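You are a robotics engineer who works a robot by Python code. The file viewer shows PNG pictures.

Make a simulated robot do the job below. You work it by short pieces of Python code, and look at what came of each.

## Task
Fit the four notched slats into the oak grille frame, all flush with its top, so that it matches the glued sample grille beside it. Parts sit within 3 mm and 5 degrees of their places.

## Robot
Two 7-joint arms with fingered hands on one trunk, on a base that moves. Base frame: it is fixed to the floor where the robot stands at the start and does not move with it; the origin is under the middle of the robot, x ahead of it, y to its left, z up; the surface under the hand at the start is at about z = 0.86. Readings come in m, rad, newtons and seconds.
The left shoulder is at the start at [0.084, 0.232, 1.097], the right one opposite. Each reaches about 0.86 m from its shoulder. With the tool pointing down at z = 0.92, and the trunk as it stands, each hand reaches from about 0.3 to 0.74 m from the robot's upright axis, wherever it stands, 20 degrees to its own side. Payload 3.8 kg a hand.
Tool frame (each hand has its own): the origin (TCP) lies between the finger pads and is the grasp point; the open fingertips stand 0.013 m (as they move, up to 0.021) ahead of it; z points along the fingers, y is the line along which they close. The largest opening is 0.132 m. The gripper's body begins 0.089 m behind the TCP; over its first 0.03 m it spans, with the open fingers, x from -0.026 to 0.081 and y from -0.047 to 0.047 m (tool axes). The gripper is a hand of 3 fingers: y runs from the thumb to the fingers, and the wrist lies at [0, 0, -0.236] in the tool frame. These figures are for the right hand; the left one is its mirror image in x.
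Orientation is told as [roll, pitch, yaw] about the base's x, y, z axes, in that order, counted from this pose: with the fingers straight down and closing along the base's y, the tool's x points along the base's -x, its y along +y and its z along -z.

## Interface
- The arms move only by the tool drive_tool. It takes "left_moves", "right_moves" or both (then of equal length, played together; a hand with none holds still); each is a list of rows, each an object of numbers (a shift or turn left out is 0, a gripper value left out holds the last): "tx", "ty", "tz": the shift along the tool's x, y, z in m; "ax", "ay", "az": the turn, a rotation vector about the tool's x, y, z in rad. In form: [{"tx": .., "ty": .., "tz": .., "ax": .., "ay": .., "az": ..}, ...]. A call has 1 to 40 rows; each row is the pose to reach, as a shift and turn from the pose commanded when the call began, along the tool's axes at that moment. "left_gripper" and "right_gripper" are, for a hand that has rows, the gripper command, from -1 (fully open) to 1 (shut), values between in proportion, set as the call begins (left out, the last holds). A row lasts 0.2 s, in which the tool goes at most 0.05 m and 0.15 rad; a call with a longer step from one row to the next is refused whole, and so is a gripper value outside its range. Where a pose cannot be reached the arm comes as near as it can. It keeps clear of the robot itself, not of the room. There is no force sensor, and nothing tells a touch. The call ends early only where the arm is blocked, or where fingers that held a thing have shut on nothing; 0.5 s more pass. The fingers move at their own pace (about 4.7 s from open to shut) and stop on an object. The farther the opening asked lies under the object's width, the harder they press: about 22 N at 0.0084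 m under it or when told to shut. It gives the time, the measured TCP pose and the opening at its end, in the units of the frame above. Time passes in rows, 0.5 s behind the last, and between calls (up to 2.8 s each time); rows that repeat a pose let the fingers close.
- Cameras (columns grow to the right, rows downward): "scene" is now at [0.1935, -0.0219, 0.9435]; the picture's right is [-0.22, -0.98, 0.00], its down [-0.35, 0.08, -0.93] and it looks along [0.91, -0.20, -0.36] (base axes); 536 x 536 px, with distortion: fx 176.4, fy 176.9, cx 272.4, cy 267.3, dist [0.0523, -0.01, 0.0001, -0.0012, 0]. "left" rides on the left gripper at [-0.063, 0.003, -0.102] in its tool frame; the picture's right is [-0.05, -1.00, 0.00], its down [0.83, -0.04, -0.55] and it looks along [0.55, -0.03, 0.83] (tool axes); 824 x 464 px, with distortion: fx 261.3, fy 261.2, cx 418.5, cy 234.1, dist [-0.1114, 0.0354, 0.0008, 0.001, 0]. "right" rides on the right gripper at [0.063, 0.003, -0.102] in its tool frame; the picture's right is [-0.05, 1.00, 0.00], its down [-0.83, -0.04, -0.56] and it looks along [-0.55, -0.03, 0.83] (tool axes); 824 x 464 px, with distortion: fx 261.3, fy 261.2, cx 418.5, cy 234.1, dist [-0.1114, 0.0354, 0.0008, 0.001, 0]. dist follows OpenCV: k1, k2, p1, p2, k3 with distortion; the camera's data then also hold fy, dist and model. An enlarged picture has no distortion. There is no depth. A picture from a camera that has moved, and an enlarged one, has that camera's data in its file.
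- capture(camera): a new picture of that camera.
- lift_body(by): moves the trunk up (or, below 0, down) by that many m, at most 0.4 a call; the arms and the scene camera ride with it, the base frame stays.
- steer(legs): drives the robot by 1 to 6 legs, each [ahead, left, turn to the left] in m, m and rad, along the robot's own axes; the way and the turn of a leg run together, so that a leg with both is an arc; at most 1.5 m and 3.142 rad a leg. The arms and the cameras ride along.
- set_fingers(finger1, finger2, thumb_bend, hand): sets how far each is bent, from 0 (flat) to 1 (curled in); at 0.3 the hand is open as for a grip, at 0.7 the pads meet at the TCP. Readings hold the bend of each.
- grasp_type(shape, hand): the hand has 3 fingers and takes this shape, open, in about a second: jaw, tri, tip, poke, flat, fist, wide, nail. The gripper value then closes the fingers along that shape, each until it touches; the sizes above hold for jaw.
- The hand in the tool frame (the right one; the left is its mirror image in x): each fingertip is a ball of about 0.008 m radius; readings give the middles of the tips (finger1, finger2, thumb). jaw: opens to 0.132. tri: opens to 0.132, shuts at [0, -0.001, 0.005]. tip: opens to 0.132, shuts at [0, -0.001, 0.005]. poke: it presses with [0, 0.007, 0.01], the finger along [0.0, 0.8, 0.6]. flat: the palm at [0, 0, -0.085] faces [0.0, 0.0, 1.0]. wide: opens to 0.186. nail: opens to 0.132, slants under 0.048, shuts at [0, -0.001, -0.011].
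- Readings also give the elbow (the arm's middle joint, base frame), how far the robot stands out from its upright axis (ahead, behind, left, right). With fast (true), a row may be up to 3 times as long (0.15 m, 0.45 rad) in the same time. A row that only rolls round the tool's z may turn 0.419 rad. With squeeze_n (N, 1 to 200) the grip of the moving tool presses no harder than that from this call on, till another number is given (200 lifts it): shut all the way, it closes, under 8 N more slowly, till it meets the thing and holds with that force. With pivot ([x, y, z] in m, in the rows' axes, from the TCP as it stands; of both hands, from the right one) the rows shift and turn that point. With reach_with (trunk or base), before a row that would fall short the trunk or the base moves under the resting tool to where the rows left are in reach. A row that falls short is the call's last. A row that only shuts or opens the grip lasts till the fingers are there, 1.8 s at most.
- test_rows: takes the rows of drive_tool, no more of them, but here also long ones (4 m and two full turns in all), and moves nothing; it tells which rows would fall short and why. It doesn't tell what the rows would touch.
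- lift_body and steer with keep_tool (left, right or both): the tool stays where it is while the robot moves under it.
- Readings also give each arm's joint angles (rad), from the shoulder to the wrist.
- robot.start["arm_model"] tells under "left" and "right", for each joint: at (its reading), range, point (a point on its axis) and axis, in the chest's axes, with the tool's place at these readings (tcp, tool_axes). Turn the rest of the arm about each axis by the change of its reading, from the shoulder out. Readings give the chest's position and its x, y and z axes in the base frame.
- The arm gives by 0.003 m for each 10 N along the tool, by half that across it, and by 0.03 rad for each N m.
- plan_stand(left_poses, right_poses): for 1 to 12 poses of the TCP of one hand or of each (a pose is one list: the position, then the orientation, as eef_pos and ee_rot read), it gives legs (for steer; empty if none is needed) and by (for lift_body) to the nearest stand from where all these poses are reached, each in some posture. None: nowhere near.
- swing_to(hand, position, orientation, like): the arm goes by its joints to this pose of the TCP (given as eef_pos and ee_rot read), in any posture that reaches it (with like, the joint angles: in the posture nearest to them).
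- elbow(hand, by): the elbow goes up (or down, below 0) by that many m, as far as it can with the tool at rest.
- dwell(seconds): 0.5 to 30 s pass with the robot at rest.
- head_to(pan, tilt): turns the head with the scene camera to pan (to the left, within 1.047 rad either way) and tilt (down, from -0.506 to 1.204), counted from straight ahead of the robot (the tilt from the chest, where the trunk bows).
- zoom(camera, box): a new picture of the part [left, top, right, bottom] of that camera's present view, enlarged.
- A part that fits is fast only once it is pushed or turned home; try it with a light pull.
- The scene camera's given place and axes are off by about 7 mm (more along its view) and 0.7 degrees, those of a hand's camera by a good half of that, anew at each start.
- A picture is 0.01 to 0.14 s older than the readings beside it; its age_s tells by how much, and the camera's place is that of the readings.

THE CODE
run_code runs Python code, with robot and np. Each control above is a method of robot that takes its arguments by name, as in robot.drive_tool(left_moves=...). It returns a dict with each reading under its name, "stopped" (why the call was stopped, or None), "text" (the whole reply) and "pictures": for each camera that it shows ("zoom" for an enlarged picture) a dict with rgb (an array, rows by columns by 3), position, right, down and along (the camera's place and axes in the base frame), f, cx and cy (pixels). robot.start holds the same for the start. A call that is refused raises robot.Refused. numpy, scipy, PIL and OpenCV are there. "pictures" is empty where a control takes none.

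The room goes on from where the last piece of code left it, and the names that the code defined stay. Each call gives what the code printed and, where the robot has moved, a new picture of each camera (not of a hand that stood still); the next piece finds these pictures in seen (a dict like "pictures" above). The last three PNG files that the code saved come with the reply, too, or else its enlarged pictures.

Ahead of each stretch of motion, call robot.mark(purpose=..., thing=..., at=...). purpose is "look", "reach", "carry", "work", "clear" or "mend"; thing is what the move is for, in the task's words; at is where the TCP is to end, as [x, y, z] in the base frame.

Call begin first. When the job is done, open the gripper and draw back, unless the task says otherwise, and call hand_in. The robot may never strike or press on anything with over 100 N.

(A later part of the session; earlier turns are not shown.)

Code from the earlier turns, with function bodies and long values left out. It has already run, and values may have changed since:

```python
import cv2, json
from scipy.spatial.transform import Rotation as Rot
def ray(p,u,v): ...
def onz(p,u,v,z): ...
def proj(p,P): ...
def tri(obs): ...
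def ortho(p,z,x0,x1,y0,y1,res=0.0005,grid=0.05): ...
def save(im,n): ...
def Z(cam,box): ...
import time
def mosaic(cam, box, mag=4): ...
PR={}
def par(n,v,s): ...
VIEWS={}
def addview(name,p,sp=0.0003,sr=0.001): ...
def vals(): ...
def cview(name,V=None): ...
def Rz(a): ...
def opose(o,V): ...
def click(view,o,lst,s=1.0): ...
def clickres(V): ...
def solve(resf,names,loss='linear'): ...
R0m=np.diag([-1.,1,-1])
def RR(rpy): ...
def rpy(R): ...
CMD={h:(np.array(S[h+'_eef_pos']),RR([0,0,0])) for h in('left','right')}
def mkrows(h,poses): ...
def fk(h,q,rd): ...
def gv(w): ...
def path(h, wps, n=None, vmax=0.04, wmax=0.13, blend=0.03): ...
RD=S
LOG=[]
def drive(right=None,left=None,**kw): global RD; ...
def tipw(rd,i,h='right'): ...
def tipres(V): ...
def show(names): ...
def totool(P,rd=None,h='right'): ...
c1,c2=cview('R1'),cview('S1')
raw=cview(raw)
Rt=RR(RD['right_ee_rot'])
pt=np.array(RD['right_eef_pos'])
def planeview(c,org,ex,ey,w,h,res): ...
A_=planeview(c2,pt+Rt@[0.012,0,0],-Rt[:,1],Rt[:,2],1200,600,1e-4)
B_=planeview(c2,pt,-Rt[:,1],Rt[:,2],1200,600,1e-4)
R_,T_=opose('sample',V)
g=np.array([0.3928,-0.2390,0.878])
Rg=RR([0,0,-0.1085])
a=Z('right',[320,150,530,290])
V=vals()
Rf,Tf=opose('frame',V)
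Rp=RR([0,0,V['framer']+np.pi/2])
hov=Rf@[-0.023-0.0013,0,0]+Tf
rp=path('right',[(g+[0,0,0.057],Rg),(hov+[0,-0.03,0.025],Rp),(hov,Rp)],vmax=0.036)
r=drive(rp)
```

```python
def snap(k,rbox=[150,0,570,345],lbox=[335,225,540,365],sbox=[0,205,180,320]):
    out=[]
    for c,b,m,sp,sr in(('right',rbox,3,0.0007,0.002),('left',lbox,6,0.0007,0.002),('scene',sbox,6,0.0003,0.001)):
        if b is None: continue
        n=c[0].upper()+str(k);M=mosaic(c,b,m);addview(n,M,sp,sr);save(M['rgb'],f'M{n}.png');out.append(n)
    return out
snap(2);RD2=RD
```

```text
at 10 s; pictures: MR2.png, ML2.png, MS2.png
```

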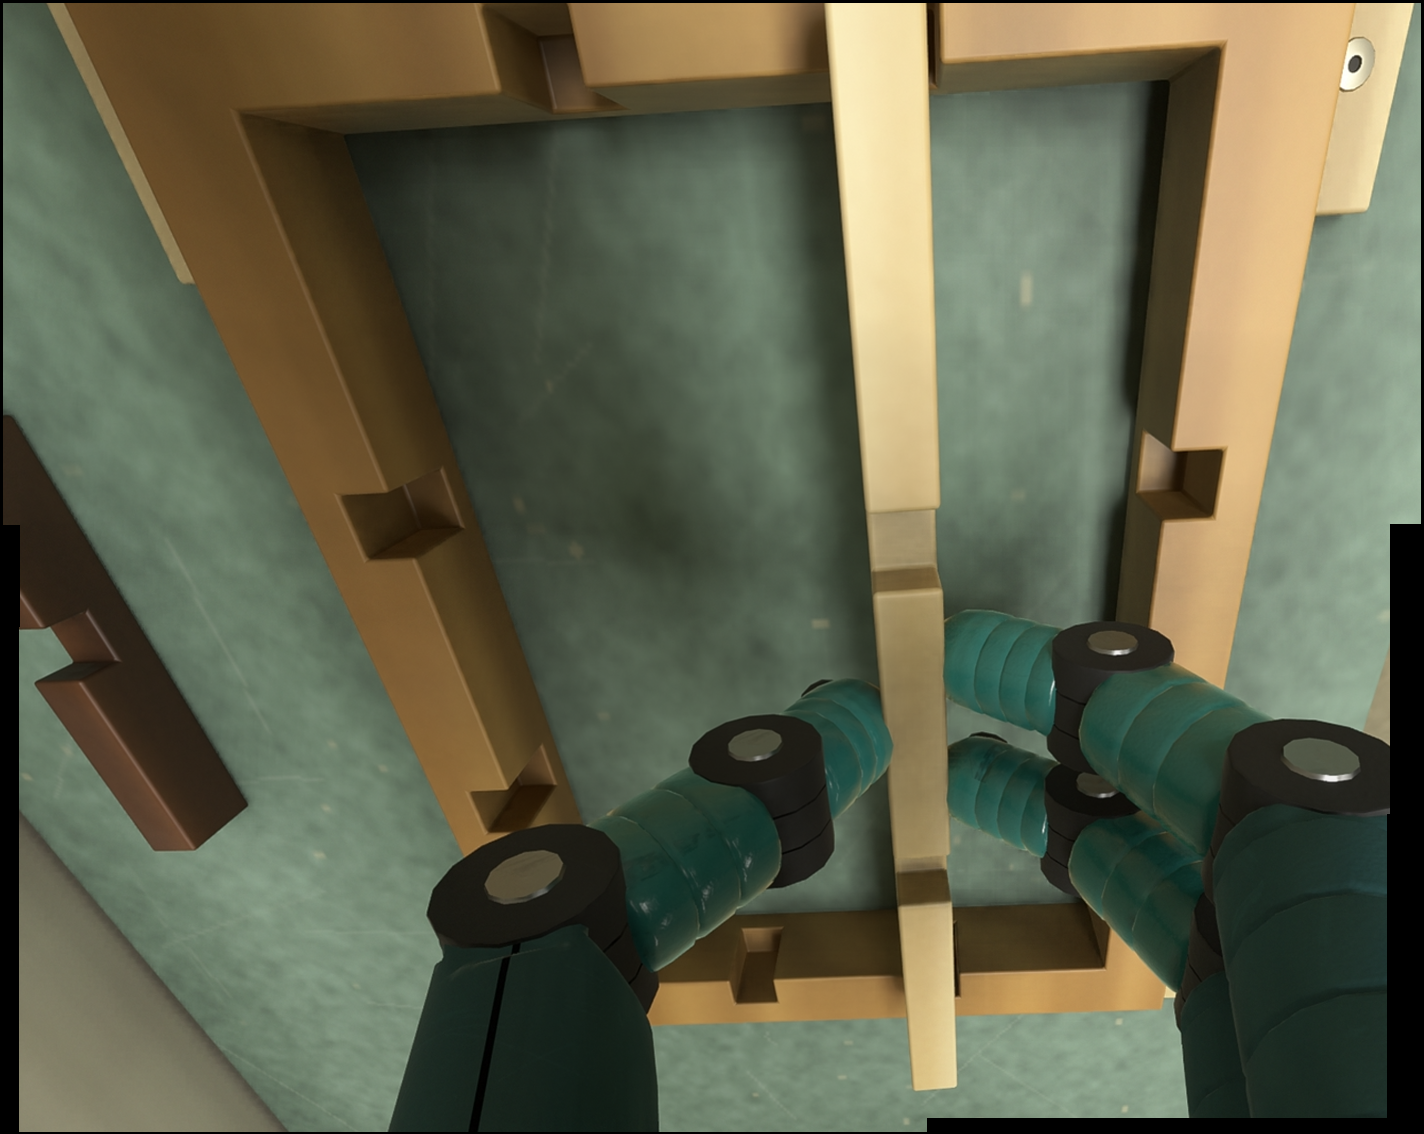

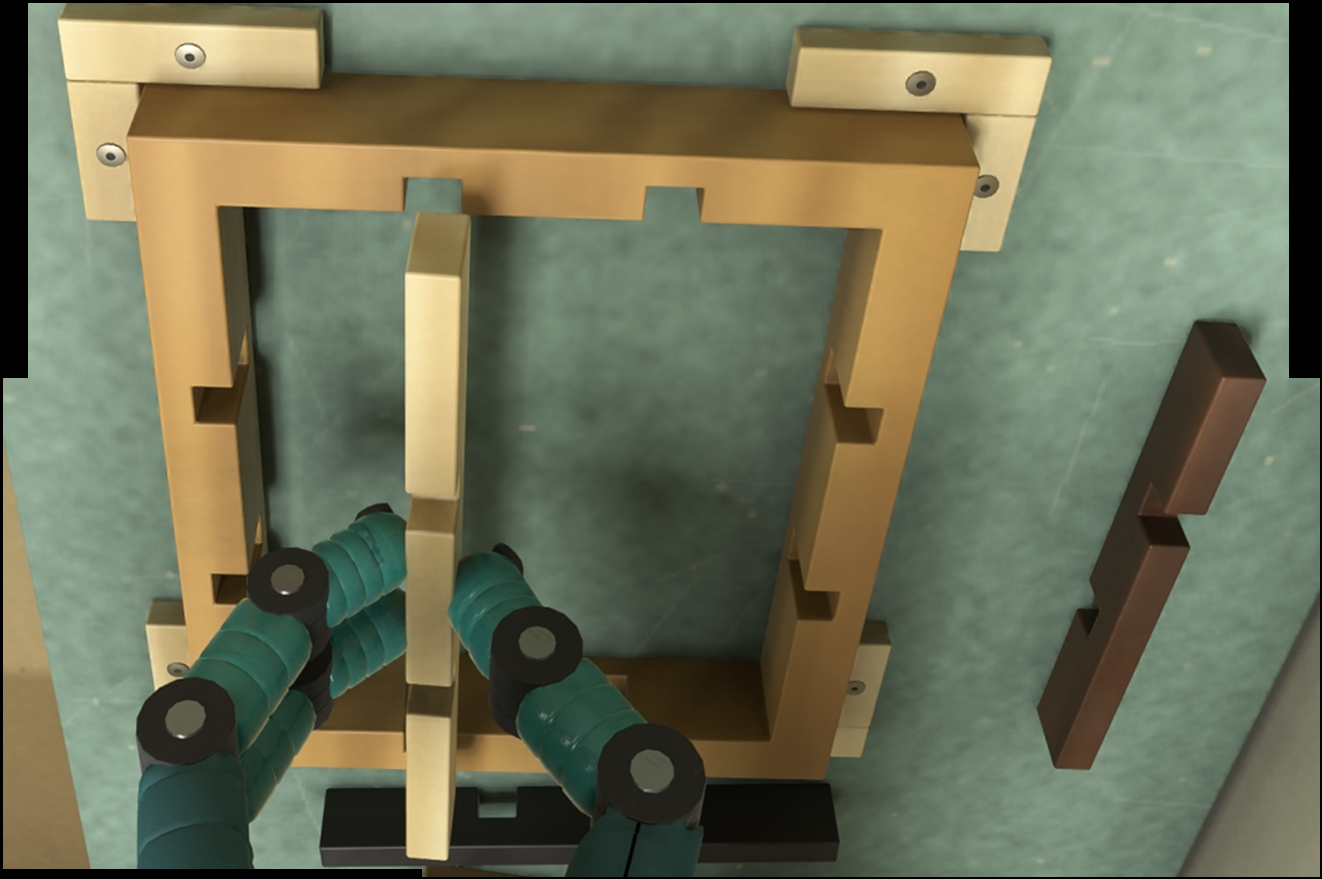

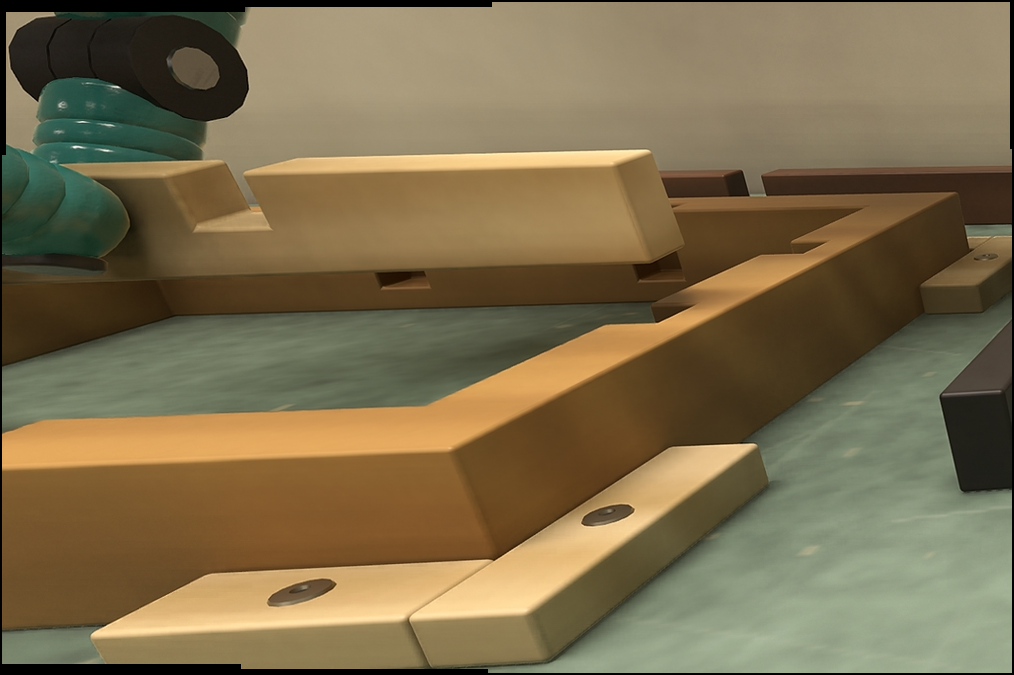

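```python
par('nd',0.009,0.003);par('rs',0.0007,0.0002);par('rf',0.0006,0.0002);par('fl',0.006,0.003)
def kind(o): return o.split('_')[0]
def notches(k,V):
    return dict(cream=[(V['p2'],1),(V['p1'],1)],red=[(V['p2'],1),(V['p1'],0)],black=[(V['q2'],0),(V['q1'],0)],brown=[(V['q2'],0),(V['q1'],1)])[k]
def halfL(k,V): return V['L1'] if k in('cream','red') else V['L2']
ex,ey,ez=np.eye(3)
def edges(k,V):
    E=[]
    if k in('frame','sample'):
        A,B,a,b,H,d,w=[V[x] for x in 'ABabHdw']
        for U,Wd,o_,i_,oL,iL,sl in((ex,ey,B,b,A,a,(V['p2'],V['p1'])),(ey,ex,A,a,B,b,(V['q2'],V['q1']))):
            for sg in(1,-1):
                n=sg*U
                E.append((n*o_-Wd*oL+ez*H,n*o_+Wd*oL+ez*H,n,ez))
                br=[-iL,sl[0]-w/2,sl[0]+w/2,sl[1]-w/2,sl[1]+w/2,iL]
                for j in(0,2,4): E.append((n*i_+Wd*br[j]+ez*H,n*i_+Wd*br[j+1]+ez*H,-n,ez))
                if k=='frame':
                    for c in sl:
                        E.append((n*(i_+d)+Wd*(c-w/2)+ez*H,n*(i_+d)+Wd*(c+w/2)+ez*H,-n,ez))
                        E.append((n*i_+Wd*(c-w/2)+ez*V['fl'],n*i_+Wd*(c+w/2)+ez*V['fl'],-n,ez))
                        for s2 in(1,-1):
                            E.append((n*i_+Wd*(c+s2*w/2)+ez*H,n*(i_+d)+Wd*(c+s2*w/2)+ez*H,-s2*Wd,ez))
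                            E.append((n*i_+Wd*(c+s2*w/2)+ez*H,n*i_+Wd*(c+s2*w/2)+ez*V['fl'],-s2*Wd,-n))
        for s1 in(1,-1):
            for s2 in(1,-1): E.append((np.array([s1*B,s2*A,0.009]),np.array([s1*B,s2*A,H]),s1*ex,s2*ey))
    else:
        L=halfL(k,V);t,h,n,nd=V['t'],V['h'],V['n'],V['nd'];N=notches(k,V)
        poly=[(-L,0)]
        for c,up in N:
            if not up: poly+=[(c-n/2,0),(c-n/2,nd),(c+n/2,nd),(c+n/2,0)]
        poly+=[(L,0),(L,h)]
        for c,up in N[::-1]:
            if up: poly+=[(c+n/2,h),(c+n/2,h-nd),(c-n/2,h-nd),(c-n/2,h)]
        poly+=[(-L,h)];Q=np.array([[x,0,z] for x,z in poly]);m=len(Q)
        D=np.sign(np.roll(Q,-1,0)-Q);NN=np.stack([D[:,2],0*D[:,0],-D[:,0]],1)
        for i in range(m):
            for sg in(1,-1): E.append((Q[i]+sg*ey*t/2,Q[(i+1)%m]+sg*ey*t/2,NN[i],sg*ey))
            if D[i-1]@NN[i]>0: E.append((Q[i]-ey*t/2,Q[i]+ey*t/2,NN[i-1],NN[i]))
    return np.array(E)
def boxes(k,V):
    if k in('frame','sample'):
        A,B,a,b,H,d,w=[V[x] for x in 'ABabHdw'];out=[]
        for ax,o_,i_,oL,sl in((0,B,b,A,(V['p2'],V['p1'])),(1,A,a,B,(V['q2'],V['q1']))):
            br=[-oL,sl[0]-w/2,sl[0]+w/2,sl[1]-w/2,sl[1]+w/2,oL]
            for sg in(1,-1):
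                for u0,u1,w0,w1,z in[(i_+d,o_,-oL,oL,H),(i_,o_,-oL,oL,V['fl'])]+[(i_,o_,br[j],br[j+1],H) for j in(0,2,4)]:
                    u=sorted([sg*u0,sg*u1]);out.append([[u[0],w0,0],[u[1],w1,z]] if ax==0 else [[w0,u[0],0],[w1,u[1],z]])
        return np.array(out)
    L=halfL(k,V);t,h,n,nd=V['t'],V['h'],V['n'],V['nd'];N=notches(k,V)
    br=[-L,N[0][0]-n/2,N[0][0]+n/2,N[1][0]-n/2,N[1][0]+n/2,L]
    return np.array([[[br[j],-t/2,0],[br[j+1],t/2,h]] for j in(0,2,4)]+[[[c-n/2,-t/2,0 if up else nd],[c+n/2,t/2,h-nd if up else h]] for c,up in N])
def edgepts(E,idx,fr,camloc,r):
    P0,P1,n1,n2=E[idx,0],E[idx,1],E[idx,2],E[idx,3]
    P=P0+(P1-P0)*fr[:,None];T=(P1-P0);T=T/np.linalg.norm(T,axis=1)[:,None]
    C=P-r*(n1+n2);v=camloc-P;f1=(v*n1).sum(1);f2=(v*n2).sum(1)
    m=np.cross(T,v);m/=np.linalg.norm(m,axis=1)[:,None];m*=np.sign((m*(n1+n2)).sum(1))[:,None]
    sil=(f1>0)!=(f2>0)
    return np.where(sil[:,None],C+r*m,C+r*(n1+n2)/2**.5),T,(f1>0)|(f2>0),sil,P,np.minimum(np.abs(f1),np.abs(f2))/np.linalg.norm(v,axis=1)
def occluded(Pw,cam,objs,V):
    occ=np.zeros(len(Pw),bool)
    for o in objs:
        R,T=opose(o,V);Bx=boxes(kind(o),V);P=(Pw-T)@R;c=(cam-T)@R;D=c-P;D/=np.linalg.norm(D,axis=1)[:,None];D[np.abs(D)<1e-9]=1e-9
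        t0=(Bx[None,:,0]+1e-5-P[:,None])/D[:,None];t1=(Bx[None,:,1]-1e-5-P[:,None])/D[:,None]
        tn=np.minimum(t0,t1).max(2);tf=np.maximum(t0,t1).min(2);occ|=((tf>tn)&(tf>0.0003)).any(1)
    return occ
EO={}
def findedges(view,objs,rng=6,thr=5):
    V=vals();c=cview(view,V);p=VIEWS[view]
    if 'fl' not in p:
        p['fl']=cv2.GaussianBlur(p['rgb'].astype(np.float32),(0,0),0.8)
        rgb=p['fl'];teal=((rgb[...,0]<0.62*rgb[...,1])&(rgb[...,2]>0.8*rgb[...,1])&(rgb[...,1]>25))|(p['rgb'].sum(2)==0)
        p['mask']=cv2.dilate(cv2.erode(teal.astype(np.uint8),np.ones((2,2))),np.ones((13,13)))>0
    Hh,Ww=p['rgb'].shape[:2];EO[view]={}
    for o in objs:
        k=kind(o);R,T=opose(o,V);E=edges(k,V);idx=[];fr=[]
        for i,e in enumerate(E):
            L=np.linalg.norm(e[1]-e[0]);n=max(3,int(L/0.004));m=0.002/L
            idx+=[i]*n;fr+=list(np.linspace(m,1-m,n))
        idx=np.array(idx);fr=np.array(fr)
        Pl,Tl,vis,sil,Ps,graz=edgepts(E,idx,fr,(c['position']-T)@R,V['rf'] if k in('frame','sample') else V['rs'])
        Pw=Pl@R.T+T;vis&=((Pw-c['position'])@c['along']>0.02)&~occluded(Ps@R.T+T,c['position'],objs,V)&(sil|(graz>0.1))
        uv=proj(c,Pw);tg=proj(c,Pw+1e-3*Tl@R.T)-uv;tl=np.linalg.norm(tg,axis=1);tg/=tl[:,None];nr=np.stack([-tg[:,1],tg[:,0]],1)
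        vis&=(uv[:,0]>12)&(uv[:,0]<Ww-12)&(uv[:,1]>12)&(uv[:,1]<Hh-12)&(tl>0.7)
        keep=[]
        for j in np.where(vis)[0]:
            if p['mask'][int(uv[j,1]),int(uv[j,0])]: continue
            ss=np.arange(-rng-1,rng+1.01,0.5);G=(uv[j]+ss[:,None,None]*nr[j]+np.linspace(-1,1,5)[None,:,None]*min(tl[j],4)*tg[j]).astype(np.float32)
            pr=cv2.remap(p['fl'],G[...,0],G[...,1],cv2.INTER_LINEAR).mean(1)
            gr=np.linalg.norm(pr[2:]-pr[:-2],axis=1);s2=ss[1:-1]
            pk=[m for m in range(1,len(gr)-1) if gr[m]>=gr[m-1] and gr[m]>gr[m+1] and gr[m]>thr]
            if not pk: continue
            m=max(pk,key=lambda m:gr[m]*np.exp(-0.5*(s2[m]/rng)**2))
            off=s2[m]+0.25*(gr[m-1]-gr[m+1])/(gr[m-1]-2*gr[m]+gr[m+1])
            keep.append((idx[j],fr[j],*(uv[j]+off*nr[j]),*nr[j],1.0 if sil[j] else 0.5))
        if keep: EO[view][o]=np.array(keep)
def edgeres(V,views,soft=1.0):
    out=[];EE={}
    for v in views:
        c=cview(v,V)
        for o,K in EO[v].items():
            k=kind(o)
            key=(k,)+tuple(V[x] for x in DIMS)
            if key not in ECACHE:
                if len(ECACHE)>500: ECACHE.clear()
                ECACHE[key]=edges(k,V)
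            R,T=opose(o,V)
            Pl=edgepts(ECACHE[key],K[:,0].astype(int),K[:,1],(c['position']-T)@R,V['rf'] if k in('frame','sample') else V['rs'])[0]
            out.append(((proj(c,Pl@R.T+T)-K[:,2:4])*K[:,4:6]).sum(1)*K[:,6])
    r=np.concatenate(out)
    return np.sign(r)*soft*np.sqrt(np.log1p((r/soft)**2)) if soft else r
DIMS='A B a b H d w p1 p2 q1 q2 t h L1 L2 n nd rs rf fl'.split();ECACHE={}
def vp(v): return [f'{v}{k}{i}' for k in 'tw' for i in range(3)]
def op(o): return [o+k for k in('x','y','r','z','roll','pitch') if o+k in PR]
def inst(o,T,R):
    r_,p_,y_=Rot.from_matrix(R).as_euler('xyz')
    for k,v,s_ in(('x',T[0],.01),('y',T[1],.01),('z',T[2],.01),('r',y_,.1),('roll',r_,.2),('pitch',p_,.1)): par(o+k,v,s_)
def overlay(view,objs=None):
    V=vals();c=cview(view,V);im=VIEWS[view]['rgb'].copy()
    for o,K in EO[view].items():
        k=kind(o);R,T=opose(o,V)
        Pl=edgepts(edges(k,V),K[:,0].astype(int),K[:,1],(c['position']-T)@R,V['rs'])[0];uv=proj(c,Pl@R.T+T);e=np.abs(((uv-K[:,2:4])*K[:,4:6]).sum(1))
        for q,ee in zip(uv,e): cv2.circle(im,tuple((q*16).astype(int)),28,(0,0,255) if ee<1.2 else (255,0,0),-1,cv2.LINE_AA,4)
    return im
OBJ={v:['frame','sample','cream','red','black','brown'] for v in('R0','L0','S0','R1','L1','S1')}
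OBJ.update({v:['frame','cream_2','black','brown'] for v in('R2','L2','S2')})
inst('cream_2',np.array(RD['right_eef_pos'])+[0.0013,0,-0.017],Rz(1.439))
click('R2','frame',[('b,-a,H',233,109),('-b,-a,H',1226,43),('-b,a,H',1106,968),('b,-a,0',343,134),('-b,-a,0',1170,80),('b+d,p2-w/2,H',336,494),('-b-d,p2-w/2,H',1226,448),('-B,A,H',1163,1009)])
click('R2','cream_2',[('L1,-t/2,h',914,1089),('L1,t/2,h',956,1087)])
click('L2','cream_2',[('L1,t/2,h',405,274),('L1,-t/2,h',460,275),('L1,t/2,0',417,212),('L1,-t/2,0',470,214),('-L1,t/2,h',407,858),('-L1,-t/2,h',447,859)])
click('L2','frame',[('-B,A,H',127,135),('B,A,H',980,168),('B,-A,H',824,779)])
click('S2','cream_2',[('-L1,t/2,h',615,163),('-L1,-t/2,h',651,150),('-L1,t/2,0',649,262),('-L1,-t/2,0',684,245)])
click('S2','frame',[('-B,-A,H',453,449),('B,-A,H',957,193)])
sd=solve(lambda V:np.r_[clickres(V).ravel()/1.3],vp('R2')+vp('L2')+vp('S2')+op('cream_2'))
t=time.time()
for rng in(5,3):
    for v in OBJ: findedges(v,OBJ[v],rng)
    sd=solve(lambda V:np.r_[edgeres(V,list(OBJ),0.7)/1.0,clickres(V).ravel()/5,tipres(V).ravel()/6],list(PR))
    r=edgeres(vals(),list(OBJ),0);print(len(r),np.median(np.abs(r)),time.time()-t)
show(['z0']+DIMS+op('frame')+op('cream_2')+op('brown')+op('red')+op('black')+vp('right')+vp('R2'))
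for v in('R2','L2','S2'): save(overlay(v),f'o{v}.png')
```

```text
6674 0.2023163502198793 16.189483404159546
6676 0.1919448320249854 31.14232349395752
z0 860.71±0.79; A 99.67±0.15; B 79.73±0.12; a 83.88±0.13; b 63.94±0.10; H 23.75±0.05; d 8.46±0.04; w 10.93±0.06; p1 29.95±0.06; p2 -29.97±0.05; q1 22.96±0.05; q2 -22.95±0.05; t 9.92±0.03; h 17.81±0.05; L1 91.75±0.14; L2 71.76±0.11; n 10.96±0.05; nd 9.22±0.04; rs 0.58±0.06; rf 0.18±0.08; fl 5.62±0.12; framex 427.68±0.13; framey 177.34±0.49; framer -131.88±1.51; cream_2x 407.71±0.13; cream_2y 179.73±0.48; cream_2r 1441.37±1.54; cream_2z 893.79±0.78; cream_2roll -69.06±2.86; cream_2pitch 7.06±0.72; brownx 570.73±0.31; browny 127.96±0.58; brownr 1417.04±1.58; redx 379.63±0.63; redy -284.17±0.60; redr -159.61±1.55; blackx 427.64±0.22; blacky 27.89±0.41; blackr -70.62±1.58; rightt0 -1.04±0.41; rightt1 0.43±0.48; rightt2 -4.64±0.79; rightw0 0.05±0.96; rightw1 0.68±1.22; rightw2 1.16±1.52; R2t0 -0.87±0.41; R2t1 0.31±0.45; R2t2 -1.55±0.45; R2w0 1.58±1.01; R2w1 -0.01±0.97; R2w2 -0.45±0.96
at 10 s; pictures: oR2.png, oL2.png, oS2.png
```

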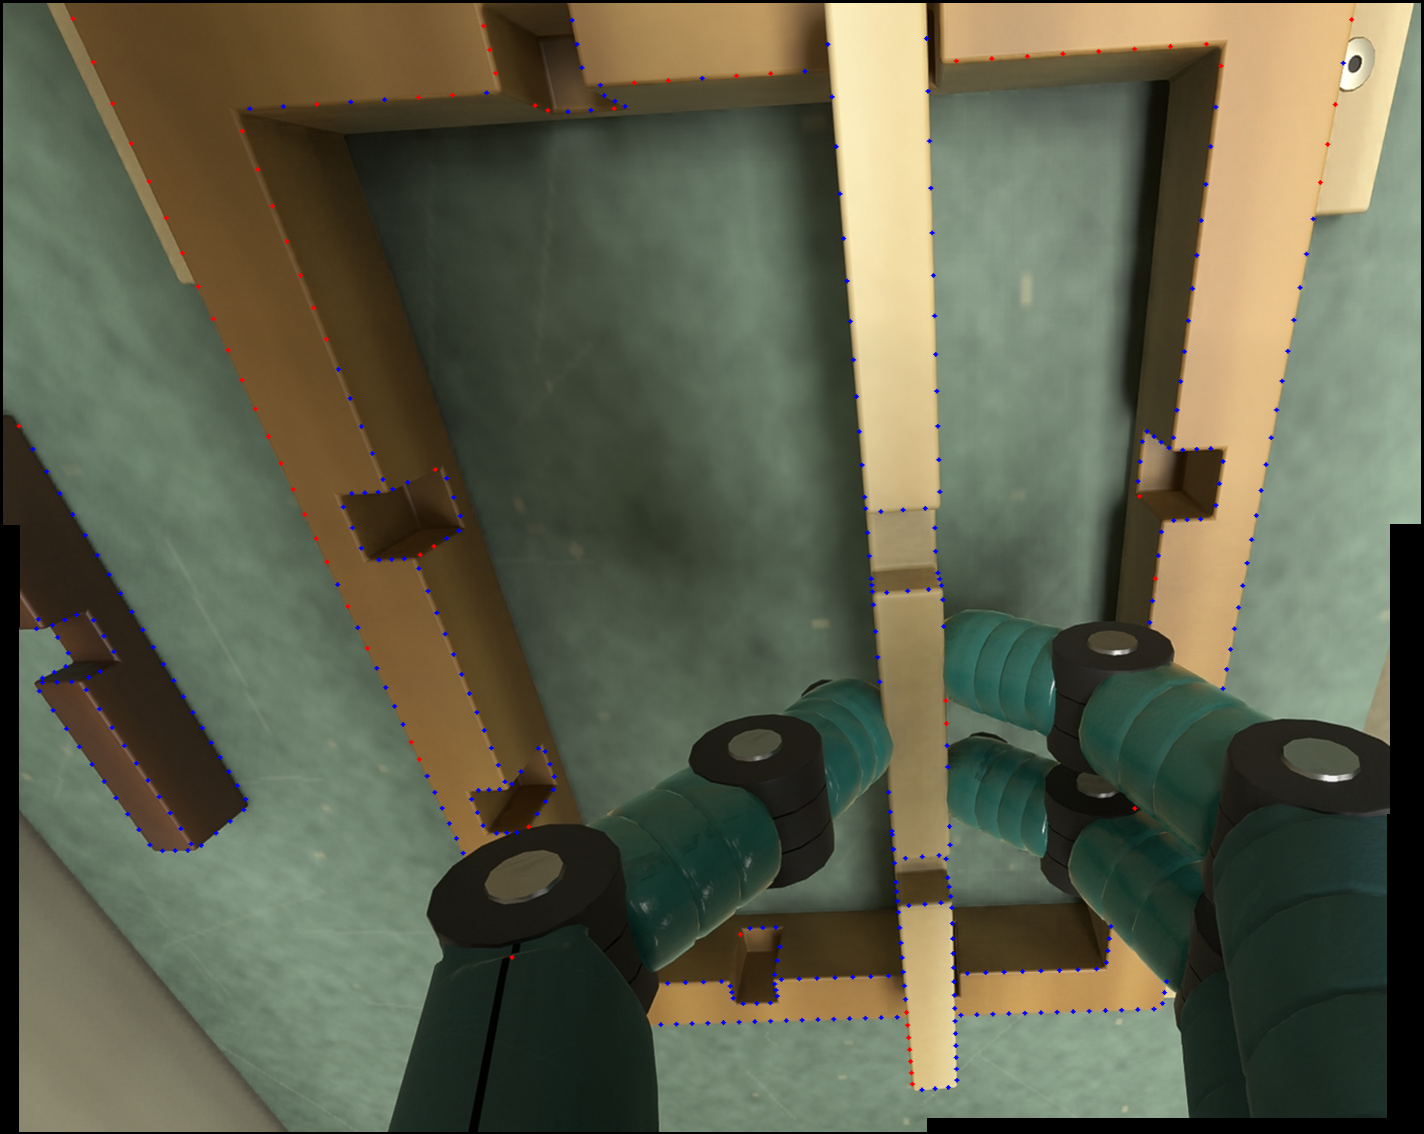

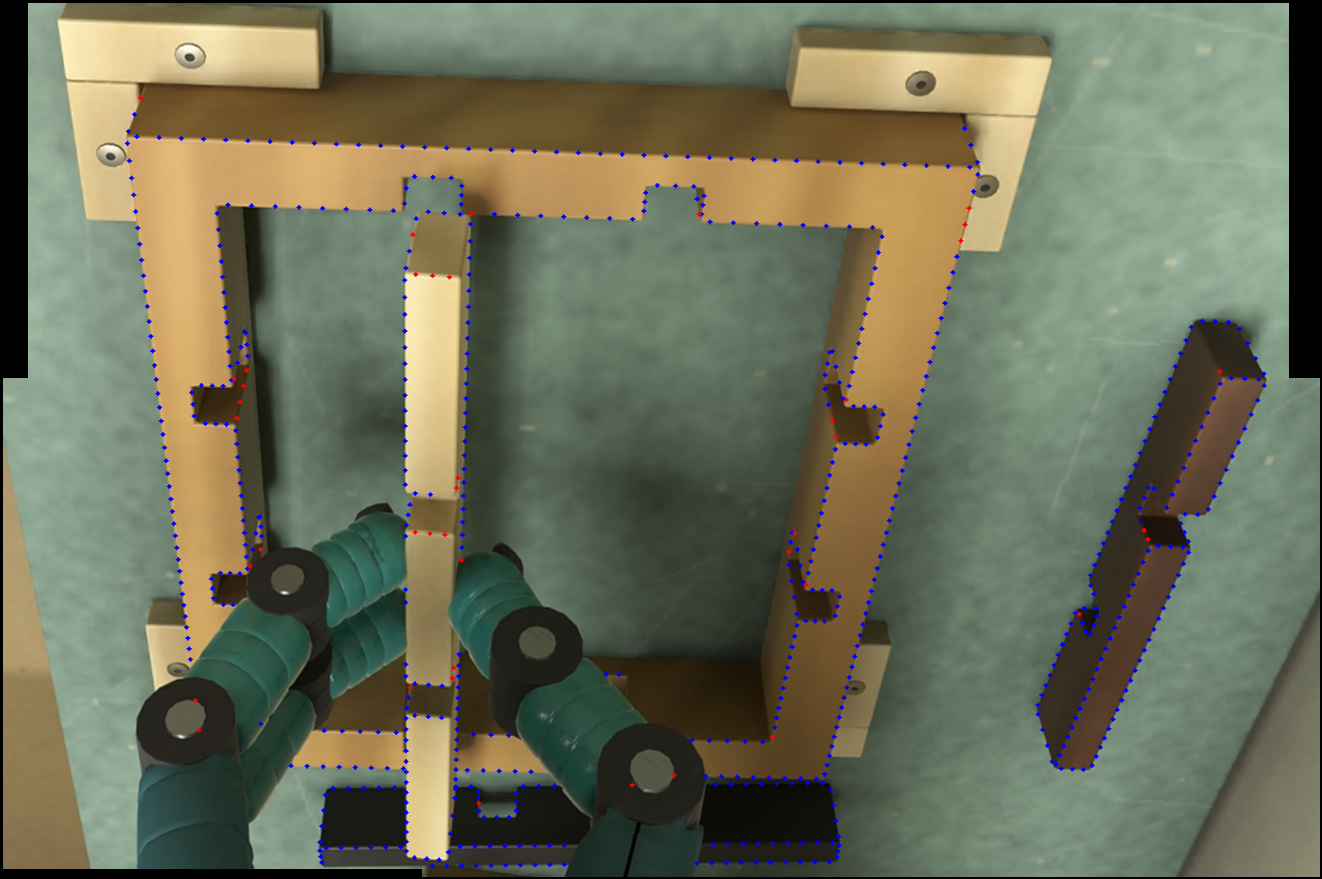

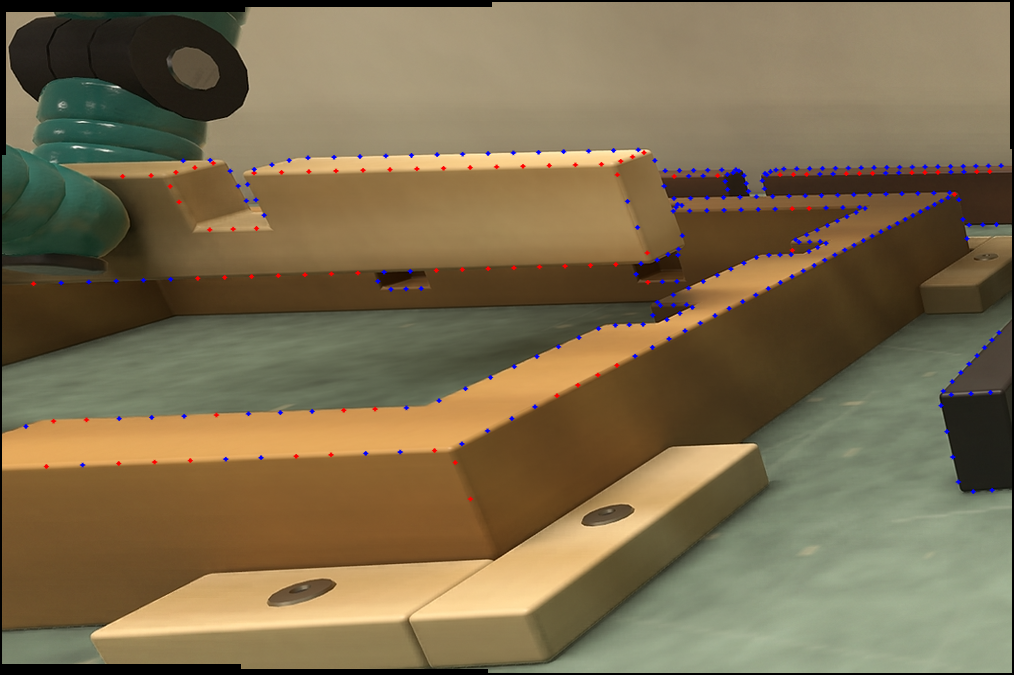

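```python
for k,v in dict(A=100,B=80,a=84,b=64,H=24,d=8.5,w=11,p1=30,p2=-30,q1=23,q2=-23,t=10,h=18,L1=92,L2=72,n=11,fl=6).items(): par(k,v/1000,1e-6)
for v in('R0','R1','R2','L0','L1','L2'):
    for i in range(3): PR[f'{v}t{i}'][2]=0.001;PR[f'{v}w{i}'][2]=0.002
free=[n for n in PR if PR[n][2]>1e-5]
for rng in(4,3):
    sd=solve(lambda V:np.r_[edgeres(V,list(OBJ),1.0),tipres(V).ravel()/6],free)
    for v in OBJ: findedges(v,OBJ[v],rng)
sd=solve(lambda V:np.r_[edgeres(V,list(OBJ),1.0),tipres(V).ravel()/6],free)
r=edgeres(vals(),list(OBJ),0);print(len(r),np.median(np.abs(r)))
show(['z0','nd','rs','rf']+op('frame')+op('cream_2')+op('brown')+op('red')+op('black')+vp('right')+vp('R2')+vp('R1'))
SEAT=dict(cream=([-0.023,0,0.006],np.pi/2),red=([0.023,0,0.006],np.pi/2),brown=([0,0.03,0.006],0),black=([0,-0.03,0.006],0))
FR='frame'
def seat(k):
    Rf,Tf=opose(FR,vals());return Rf@Rz(SEAT[k][1]),Rf@SEAT[k][0]+Tf
def report(o):
    V=vals();R,T=opose(o,V);Rs,Ts=seat(kind(o));L=halfL(kind(o),V)
    print(o,'roll,pitch,yaw mrad',(Rot.from_matrix(Rs.T@R).as_euler('xyz')*1000).round(1))
    for x in(-L,L): print('  end %+.3f'%x,'bottom (along,across,up) mm',((Rs.T@(R@[x,0,0]+T-Ts)-[x,0,0])*1000).round(2),'top',((Rs.T@(R@[x,0,0.018]+T-Ts)-[x,0,0.018])*1000).round(2))
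def target(o,up,off=(0,0)):
    # commanded tool pose that brings the measured slat to 'up' over its seat
    R,T=opose(o,vals());Rs,Ts=seat(kind(o));dR=Rs@R.T;pm=np.array(RD['right_eef_pos'])
    pn=Ts+Rs@[off[0],off[1],up]+dR@(pm-T)
    return CMD['right'][0]+pn-pm,dR@CMD['right'][1]
report('cream_2');p_,R_=target('cream_2',0.020);print(p_,rpy(R_))
```

```text
6712 0.21532946252772728
z0 860.19±0.78; nd 9.27±0.04; rs 0.75±0.02; rf 0.49±0.03; framex 428.13±0.58; framey 177.84±0.53; framer -131.00±1.75; cream_2x 408.09±0.58; cream_2y 180.20±0.52; cream_2r 1442.25±1.77; cream_2z 893.40±0.78; cream_2roll -68.61±2.55; cream_2pitch 7.11±0.68; brownx 571.61±0.55; browny 128.47±0.65; brownr 1417.87±1.80; redx 380.38±0.75; redy -284.84±0.52; redr -158.53±1.78; blackx 428.23±0.52; blacky 28.02±0.53; blackr -69.72±1.80; rightt0 -1.24±0.46; rightt1 0.67±0.50; rightt2 -4.46±0.90; rightw0 0.43±1.14; rightw1 1.22±1.43; rightw2 0.31±1.78; R2t0 -1.03±0.64; R2t1 0.39±0.61; R2t2 -1.49±0.63; R2w0 1.26±1.17; R2w1 -0.03±1.14; R2w2 -0.30±1.15; R1t0 0.06±0.53; R1t1 0.09±0.59; R1t2 0.74±0.60; R1w0 -0.63±1.16; R1w1 0.42±1.13; R1w2 0.60±1.14
cream_2 roll,pitch,yaw mrad [-68.6   7.1   2.5]
  end -0.092 bottom (along,across,up) mm [-0.27 -3.05 27.86] top [-0.15 -1.81 27.82]
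  end +0.092 bottom (along,across,up) mm [-0.28 -2.59 26.55] top [-0.15 -1.36 26.51]
[0.40235417 0.18061356 0.90288306] [ 0.06863525 -0.00685562  1.43592045]
at 10 s; pictures: none, as the robot has not moved
```

```python
HELD={}
def remember(o):
    R,T=opose(o,vals());Rt=RR(RD['right_ee_rot']);HELD['R']=Rt.T@R;HELD['T']=Rt.T@(T-RD['right_eef_pos'])
remember('cream_2')
NS=[2]
def measure(k,others,pose=None,rngs=(10,5,3),pics='RL',**kw):
    NS[0]+=1;n=NS[0];vs=snap(n,**kw);o=f'{k}_{n}'
    Rt=RR(RD['right_ee_rot'])
    if pose is None: inst(o,Rt@HELD['T']+RD['right_eef_pos'],Rt@HELD['R'])
    else: inst(o,pose[1],pose[0])
    for v in vs:
        OBJ[v]=[FR,o]+others
        prev=[u for u in EO if u[0]==v[0] and u!=v][-1]
        for a_,b_ in zip(vp(v),vp(prev)): PR[a_][0]=PR[b_][0];PR[a_][2]*=2
    refit(vs,o,rngs,pics);return o
def refit(vs,o,rngs,pics='RL',extra=[]):
    global sd
    for rng in rngs:
        for v in vs: findedges(v,OBJ[v],rng)
        sd=solve(lambda V:edgeres(V,vs,max(1.0,rng/4)),sum([vp(v) for v in vs],[])+op(o)+extra)
    print('fit',{v:(len(EO[v].get(o,[])),round(float(np.median(np.abs(edgeres(vals(),[v],0)))),2)) for v in vs})
    report(o);remember(o);print('  in hand',(HELD['T']*1000).round(2),(Rot.from_matrix(R0m@HELD['R']).as_euler('xyz')*1000).round(1))
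    import os
    for v in vs:
        os.rename(f'M{v}.png',f'M{v}.keep')
        if v[0] in pics: im=overlay(v);save(cv2.resize(im,None,fx=0.65,fy=0.65,interpolation=cv2.INTER_AREA),f'o{v}.png')
robot.mark(purpose='carry',thing='cream slat',at=(p_-[0,0,0.02]).tolist())
r=drive(path('right',[(p_,R_)],n=3))
o=measure('cream',['black','brown'],pics='L')
```

```text
right cmd [0.4024 0.1806 0.9029] [ 0.0686 -0.0069  1.4359] read [0.4033, 0.1811, 0.9021] [0.068, -0.006, 1.44] w 0.0072 [[0.0118, 0.0096, 0.0047], [-0.0123, 0.009, 0.005], [-0.0003, -0.0128, 0.0046]]
stopped None clock 11.3 chest [0.0398, 0.0005, 1.0783] base [-0.0003, -0.0024, -0.001]
fit {'R3': (108, 0.24), 'L3': (115, 0.22), 'S3': (87, 0.35)}
cream_3 roll,pitch,yaw mrad [ 2.6 -2.9  1.5]
  end -0.092 bottom (along,across,up) mm [-0.54  0.94 19.75] top [-0.59  0.89 19.75]
  end +0.092 bottom (along,across,up) mm [-0.54  1.22 20.29] top [-0.59  1.17 20.29]
  in hand [ 0.62 -2.05 15.78] [-65.4   3.2   1.1]
at 11 s; pictures: scene, right, oL3.png
```

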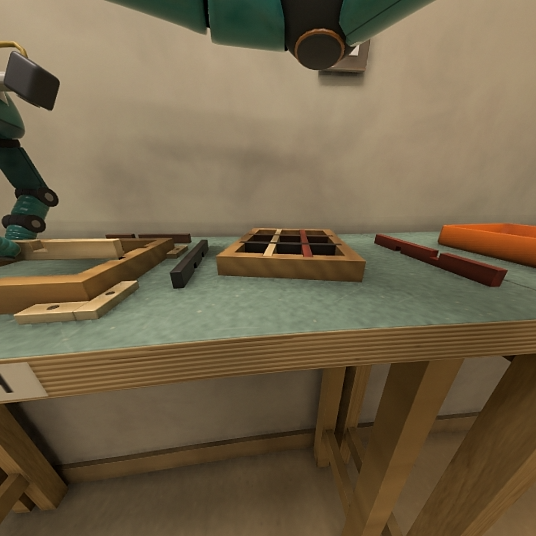

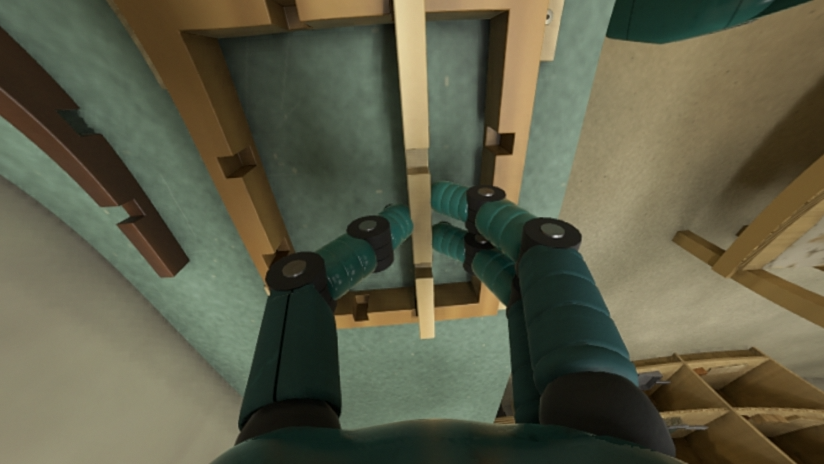

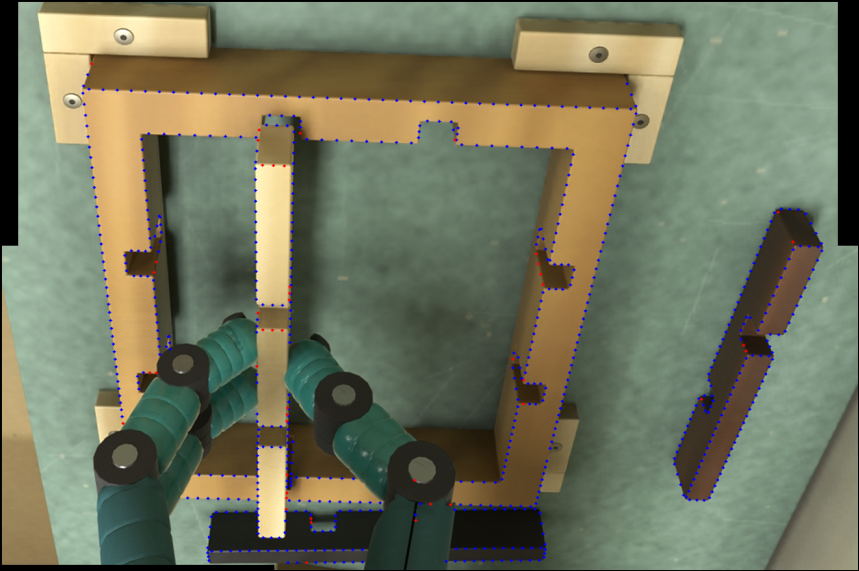

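```python
p_,R_=target(o,0.0187)
print((p_-CMD['right'][0])*1000)
r=drive(path('right',[(p_,R_)],n=2))
o=measure('cream',['black','brown'],pics='')
```

```text
[ 1.10607402  0.44310428 -1.3246617 ]
right cmd [0.4035 0.1811 0.9016] [ 0.0661 -0.0039  1.4344] read [0.4053, 0.179, 0.9021] [0.068, -0.006, 1.439] w 0.0072 [[0.0118, 0.0096, 0.0047], [-0.0123, 0.009, 0.005], [-0.0003, -0.0128, 0.0046]]
stopped None clock 12.0 chest [0.0399, 0.0005, 1.0783] base [-0.0003, -0.0024, -0.001]
fit {'R4': (100, 0.22), 'L4': (116, 0.22), 'S4': (86, 0.27)}
cream_4 roll,pitch,yaw mrad [ 7.6 -3.   1.3]
  end -0.092 bottom (along,across,up) mm [-0.94 -0.95 18.79] top [-0.99 -1.09 18.79]
  end +0.092 bottom (along,across,up) mm [-0.94 -0.71 19.35] top [-0.99 -0.85 19.35]
  in hand [-0.79 -1.76 16.76] [-60.3   3.1   1.9]
at 12 s; pictures: scene, 123_zoom.png, 124_zoom.png, 125_zoom.png
```

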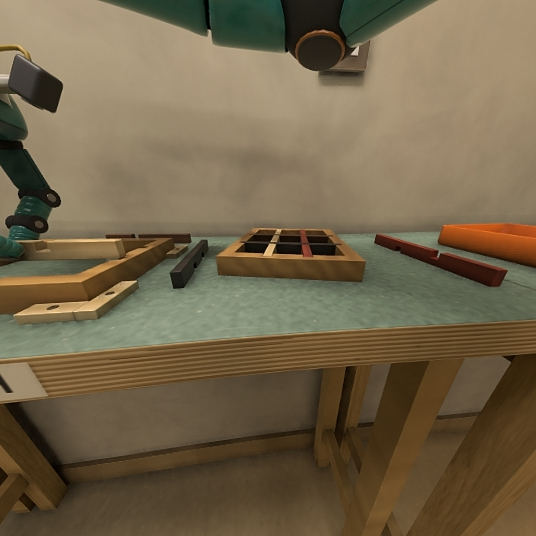

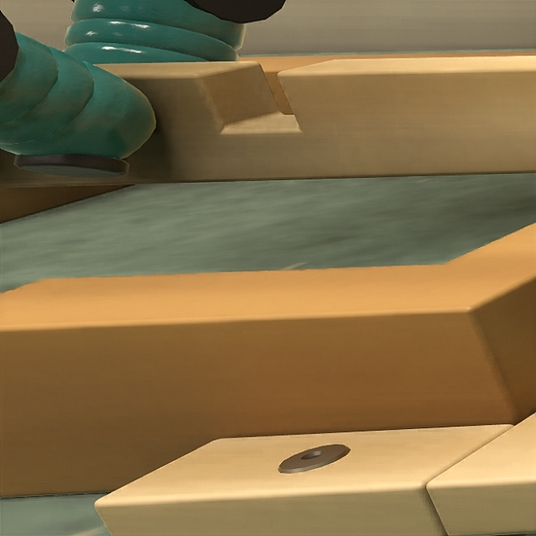

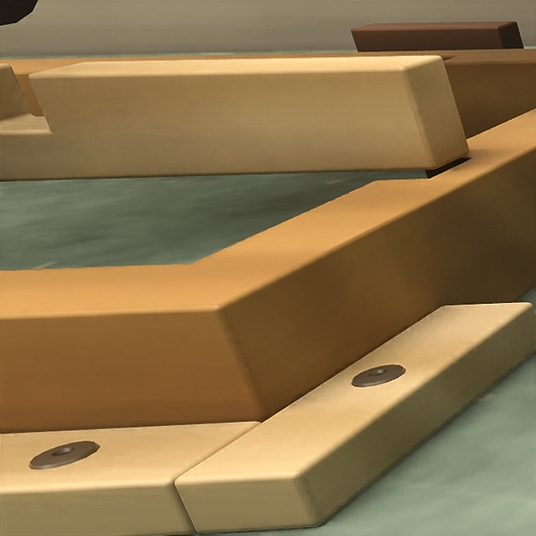

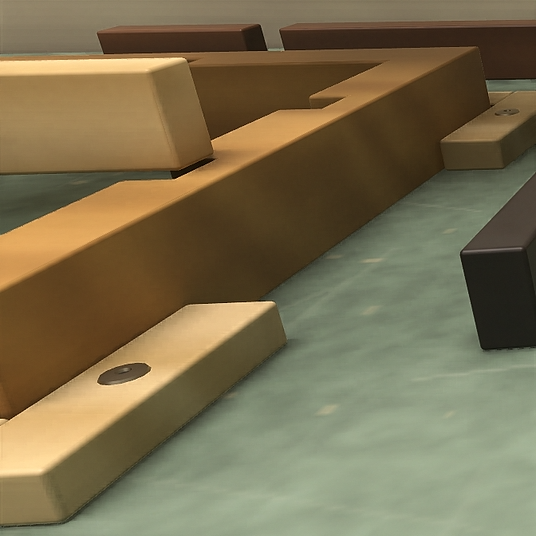

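```python
# camera-in-tool from the readings
p=VIEWS['R4'];Rt=RR(RD['right_ee_rot']);Rc=np.stack([p['right'],p['down'],p['along']],1)
CT_R=Rt.T@Rc;CT_T=Rt.T@(p['position']-RD['right_eef_pos']);print(CT_T)
def seenpose(v):
    V=vals();c=cview(v,V);R=np.stack([c['right'],c['down'],c['along']],1)
    Rm=CT_R@Rot.from_rotvec([V[f'rightw{i}'] for i in range(3)]).as_matrix();Tm=CT_T+CT_R@[V[f'rightt{i}'] for i in range(3)]
    Rt=R@Rm.T;return c['position']-Rt@Tm,Rt
def cmp(v,i):
    p,R=seenpose(v);pc,Rc=LOG[i][0]['right']
    print(v,'tcp err',((p-pc)*1000).round(2),'wrist err',((p-R[:,2]*.236-pc+Rc[:,2]*.236)*1000).round(2),'rot err',(Rot.from_matrix(R@Rc.T).as_rotvec()*1000).round(1),LOG[i][1]['right_joint angles'])
for v,i in(('R1',0),('R2',3),('R3',4),('R4',5)): cmp(v,i)
def jac(q,rd):
    t0,R0_,_=fk('right',q,rd);J=[]
    for i in range(7):
        q2=np.array(q,float);q2[i]+=1e-5;t1,R1,_=fk('right',q2,rd);J.append(np.r_[t1-t0,Rot.from_matrix(R1@R0_.T).as_rotvec()]/1e-5)
    return np.array(J).T
print(jac(RD['right_joint angles'],RD).round(2))
```

```text
[ 0.06208851  0.003588   -0.10226692]
R1 tcp err [ 0.6  -1.66  1.09] wrist err [-0.27 -1.71  1.11] rot err [ 0.1 -3.7  4.2] [1.691, 1.499, -0.92, 2.257, 1.808, -1.662, -0.272]
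R2 tcp err [ 3.34 -0.3   0.73] wrist err [2.74 0.84 0.74] rot err [-4.8 -2.6  2.3] [2.162, 0.178, -1.204, 1.319, 1.618, -1.677, -1.401]
R3 tcp err [ 2.3  -0.77  0.63] wrist err [ 2.35 -0.43  0.65] rot err [-1.2  0.1  4.2] [2.126, 0.18, -1.187, 1.293, 1.648, -1.672, -1.435]
R4 tcp err [ 3.12 -1.89  1.06] wrist err [ 3.52 -2.32  1.04] rot err [2.2 1.6 5.6] [2.124, 0.182, -1.187, 1.292, 1.646, -1.67, -1.438]
[[ 0.07  0.44 -0.07 -0.27 -0.23 -0.   -0.  ]
 [ 0.11 -0.29  0.19  0.01 -0.    0.24  0.  ]
 [ 0.38  0.12  0.31 -0.    0.02  0.    0.  ]
 [ 0.13  0.11  0.96 -0.01  0.01  1.   -0.07]
 [-0.96 -0.25  0.27 -0.12  0.99  0.    0.02]
 [ 0.26 -0.96  0.04  0.99  0.12 -0.07 -1.  ]]
at 12 s; pictures: none, as the robot has not moved
```

```python
def shift(k,al,ac,up,rot=(0,0,0)):
    Rs,_=seat(k);return CMD['right'][0]+Rs@np.array([al,ac,up])/1000,Rot.from_rotvec(Rs@np.array(rot)/1000).as_matrix()@CMD['right'][1]
def tiny(): save(np.zeros((8,8,3),np.uint8),'t.png')
r=drive([shift('cream',0.94,0.83,-0.3),shift('cream',0.94,0.83,-1.2),shift('cream',0.94,0.83,-2.8)])
o=measure('cream',['black','brown'],pics='L');cmp('R5',-1)
```

```text
right cmd [0.4028 0.1821 0.8988] [ 0.0661 -0.0039  1.4344] read [0.4046, 0.1821, 0.8985] [0.066, -0.007, 1.44] w 0.0072 [[0.0118, 0.0096, 0.0047], [-0.0123, 0.009, 0.005], [-0.0003, -0.0128, 0.0046]]
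stopped None clock 12.8 chest [0.0399, 0.0005, 1.0783] base [-0.0003, -0.0024, -0.001]
fit {'R5': (101, 0.23), 'L5': (112, 0.22), 'S5': (81, 0.31)}
cream_5 roll,pitch,yaw mrad [  4.1 -13.1   1.9]
  end -0.092 bottom (along,across,up) mm [ 0.77  0.23 15.13] top [ 0.54  0.16 15.13]
  end +0.092 bottom (along,across,up) mm [ 0.75  0.58 17.55] top [ 0.52  0.51 17.54]
  in hand [ 0.5  -1.53 15.9 ] [-61.9  -6.    2.1]
R5 tcp err [ 2.74 -1.19  1.1 ] wrist err [ 3.06 -1.62  1.09] rot err [2.2 1.2 5.9] [2.122, 0.176, -1.19, 1.288, 1.641, -1.667, -1.436]
at 13 s; pictures: scene, oL5.png
```

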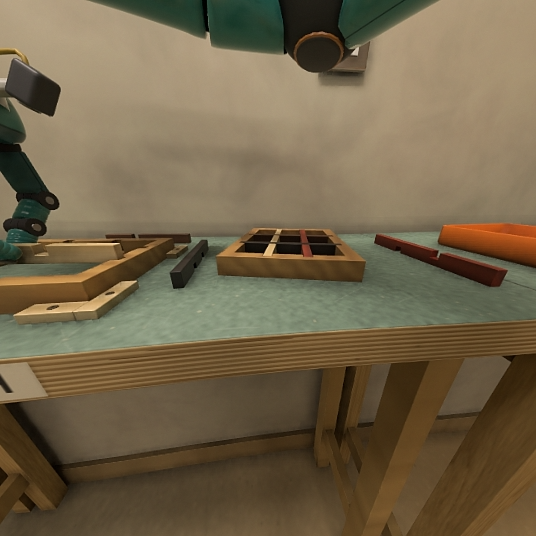

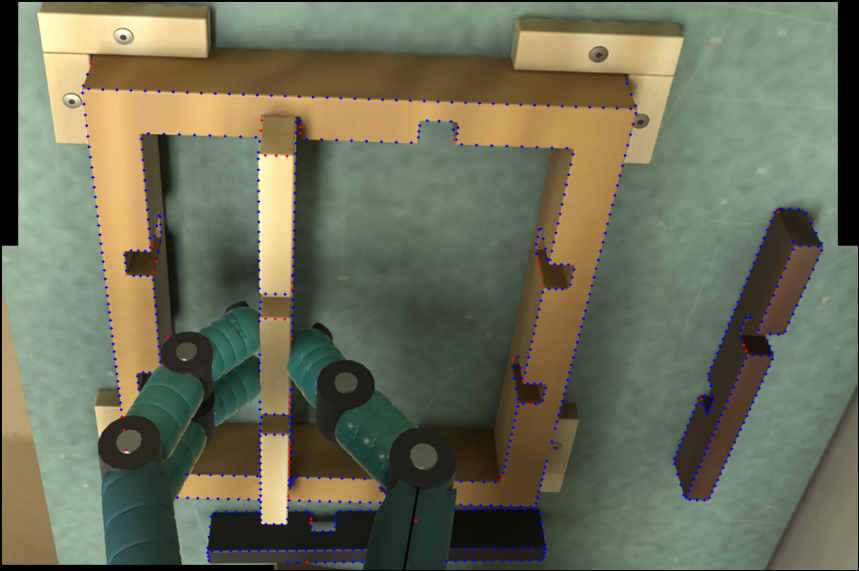

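```python
r=drive([shift('cream',-0.8,-0.45,0),shift('cream',-0.8,-0.45,-0.8)])
o=measure('cream',['black','brown'],pics='');cmp('R6',-1);tiny()
```

```text
right cmd [0.4031 0.1812 0.898 ] [ 0.0661 -0.0039  1.4344] read [0.4044, 0.1804, 0.8985] [0.066, -0.007, 1.44] w 0.0072 [[0.0118, 0.0096, 0.0047], [-0.0123, 0.009, 0.005], [-0.0003, -0.0128, 0.0046]]
stopped None clock 13.4 chest [0.0399, 0.0004, 1.0783] base [-0.0003, -0.0024, -0.001]
fit {'R6': (100, 0.25), 'L6': (112, 0.22), 'S6': (76, 0.3)}
cream_6 roll,pitch,yaw mrad [ 5.4 -4.5  0.4]
  end -0.092 bottom (along,across,up) mm [-0.49  0.26 14.95] top [-0.57  0.16 14.95]
  end +0.092 bottom (along,across,up) mm [-0.49  0.33 15.77] top [-0.57  0.23 15.77]
  in hand [ 0.05 -1.69 16.87] [-60.6   2.5   0. ]
R6 tcp err [ 2.38 -1.49  0.93] wrist err [ 2.61 -2.    0.92] rot err [2.5 0.9 5.6] [2.119, 0.18, -1.19, 1.295, 1.641, -1.667, -1.435]
at 13 s; pictures: scene, t.png
```

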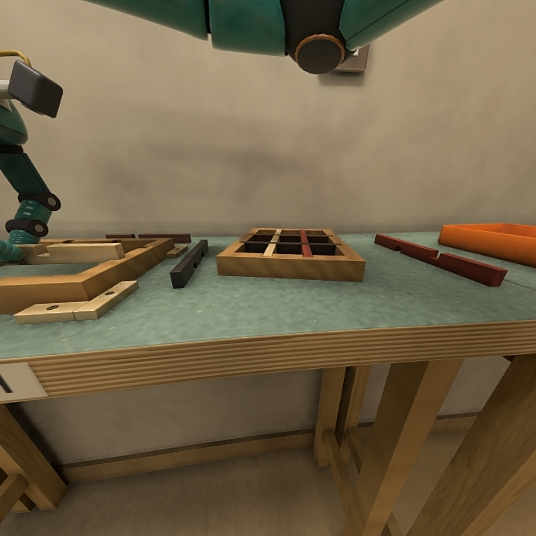

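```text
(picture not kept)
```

```python
tg=shift('cream',0.4,-0.2,-16.2)
robot.mark(purpose='carry',thing='cream slat',at=tg[0].tolist())
r=drive(path('right',[tg],n=5))
o=measure('cream',['black','brown'],pics='L');cmp('R7',-1)
```

```text
right cmd [0.4034 0.1816 0.8818] [ 0.0661 -0.0039  1.4344] read [0.4053, 0.1822, 0.8827] [0.067, -0.007, 1.439] w 0.0072 [[0.0118, 0.0096, 0.0047], [-0.0123, 0.009, 0.005], [0.0001, -0.0123, 0.0037]]
stopped None clock 14.6 chest [0.0397, 0.0005, 1.0784] base [-0.0003, -0.0024, -0.001]
fit {'R7': (104, 0.38), 'L7': (104, 0.28), 'S7': (54, 0.43)}
cream_7 roll,pitch,yaw mrad [-1.4 -1.3  2.3]
  end -0.092 bottom (along,across,up) mm [ 0.31 -0.37 -0.1 ] top [ 0.28 -0.35 -0.1 ]
  end +0.092 bottom (along,across,up) mm [0.3  0.06 0.14] top [0.28 0.08 0.14]
  in hand [ 1.15 -1.47 16.42] [-68.4   5.9   2.7]
R7 tcp err [ 2.58 -1.11  1.67] wrist err [ 2.95 -1.58  1.66] rot err [2.4 1.4 6.9] [2.094, 0.169, -1.206, 1.292, 1.618, -1.648, -1.44]
at 15 s; pictures: scene, right, oL7.png
```

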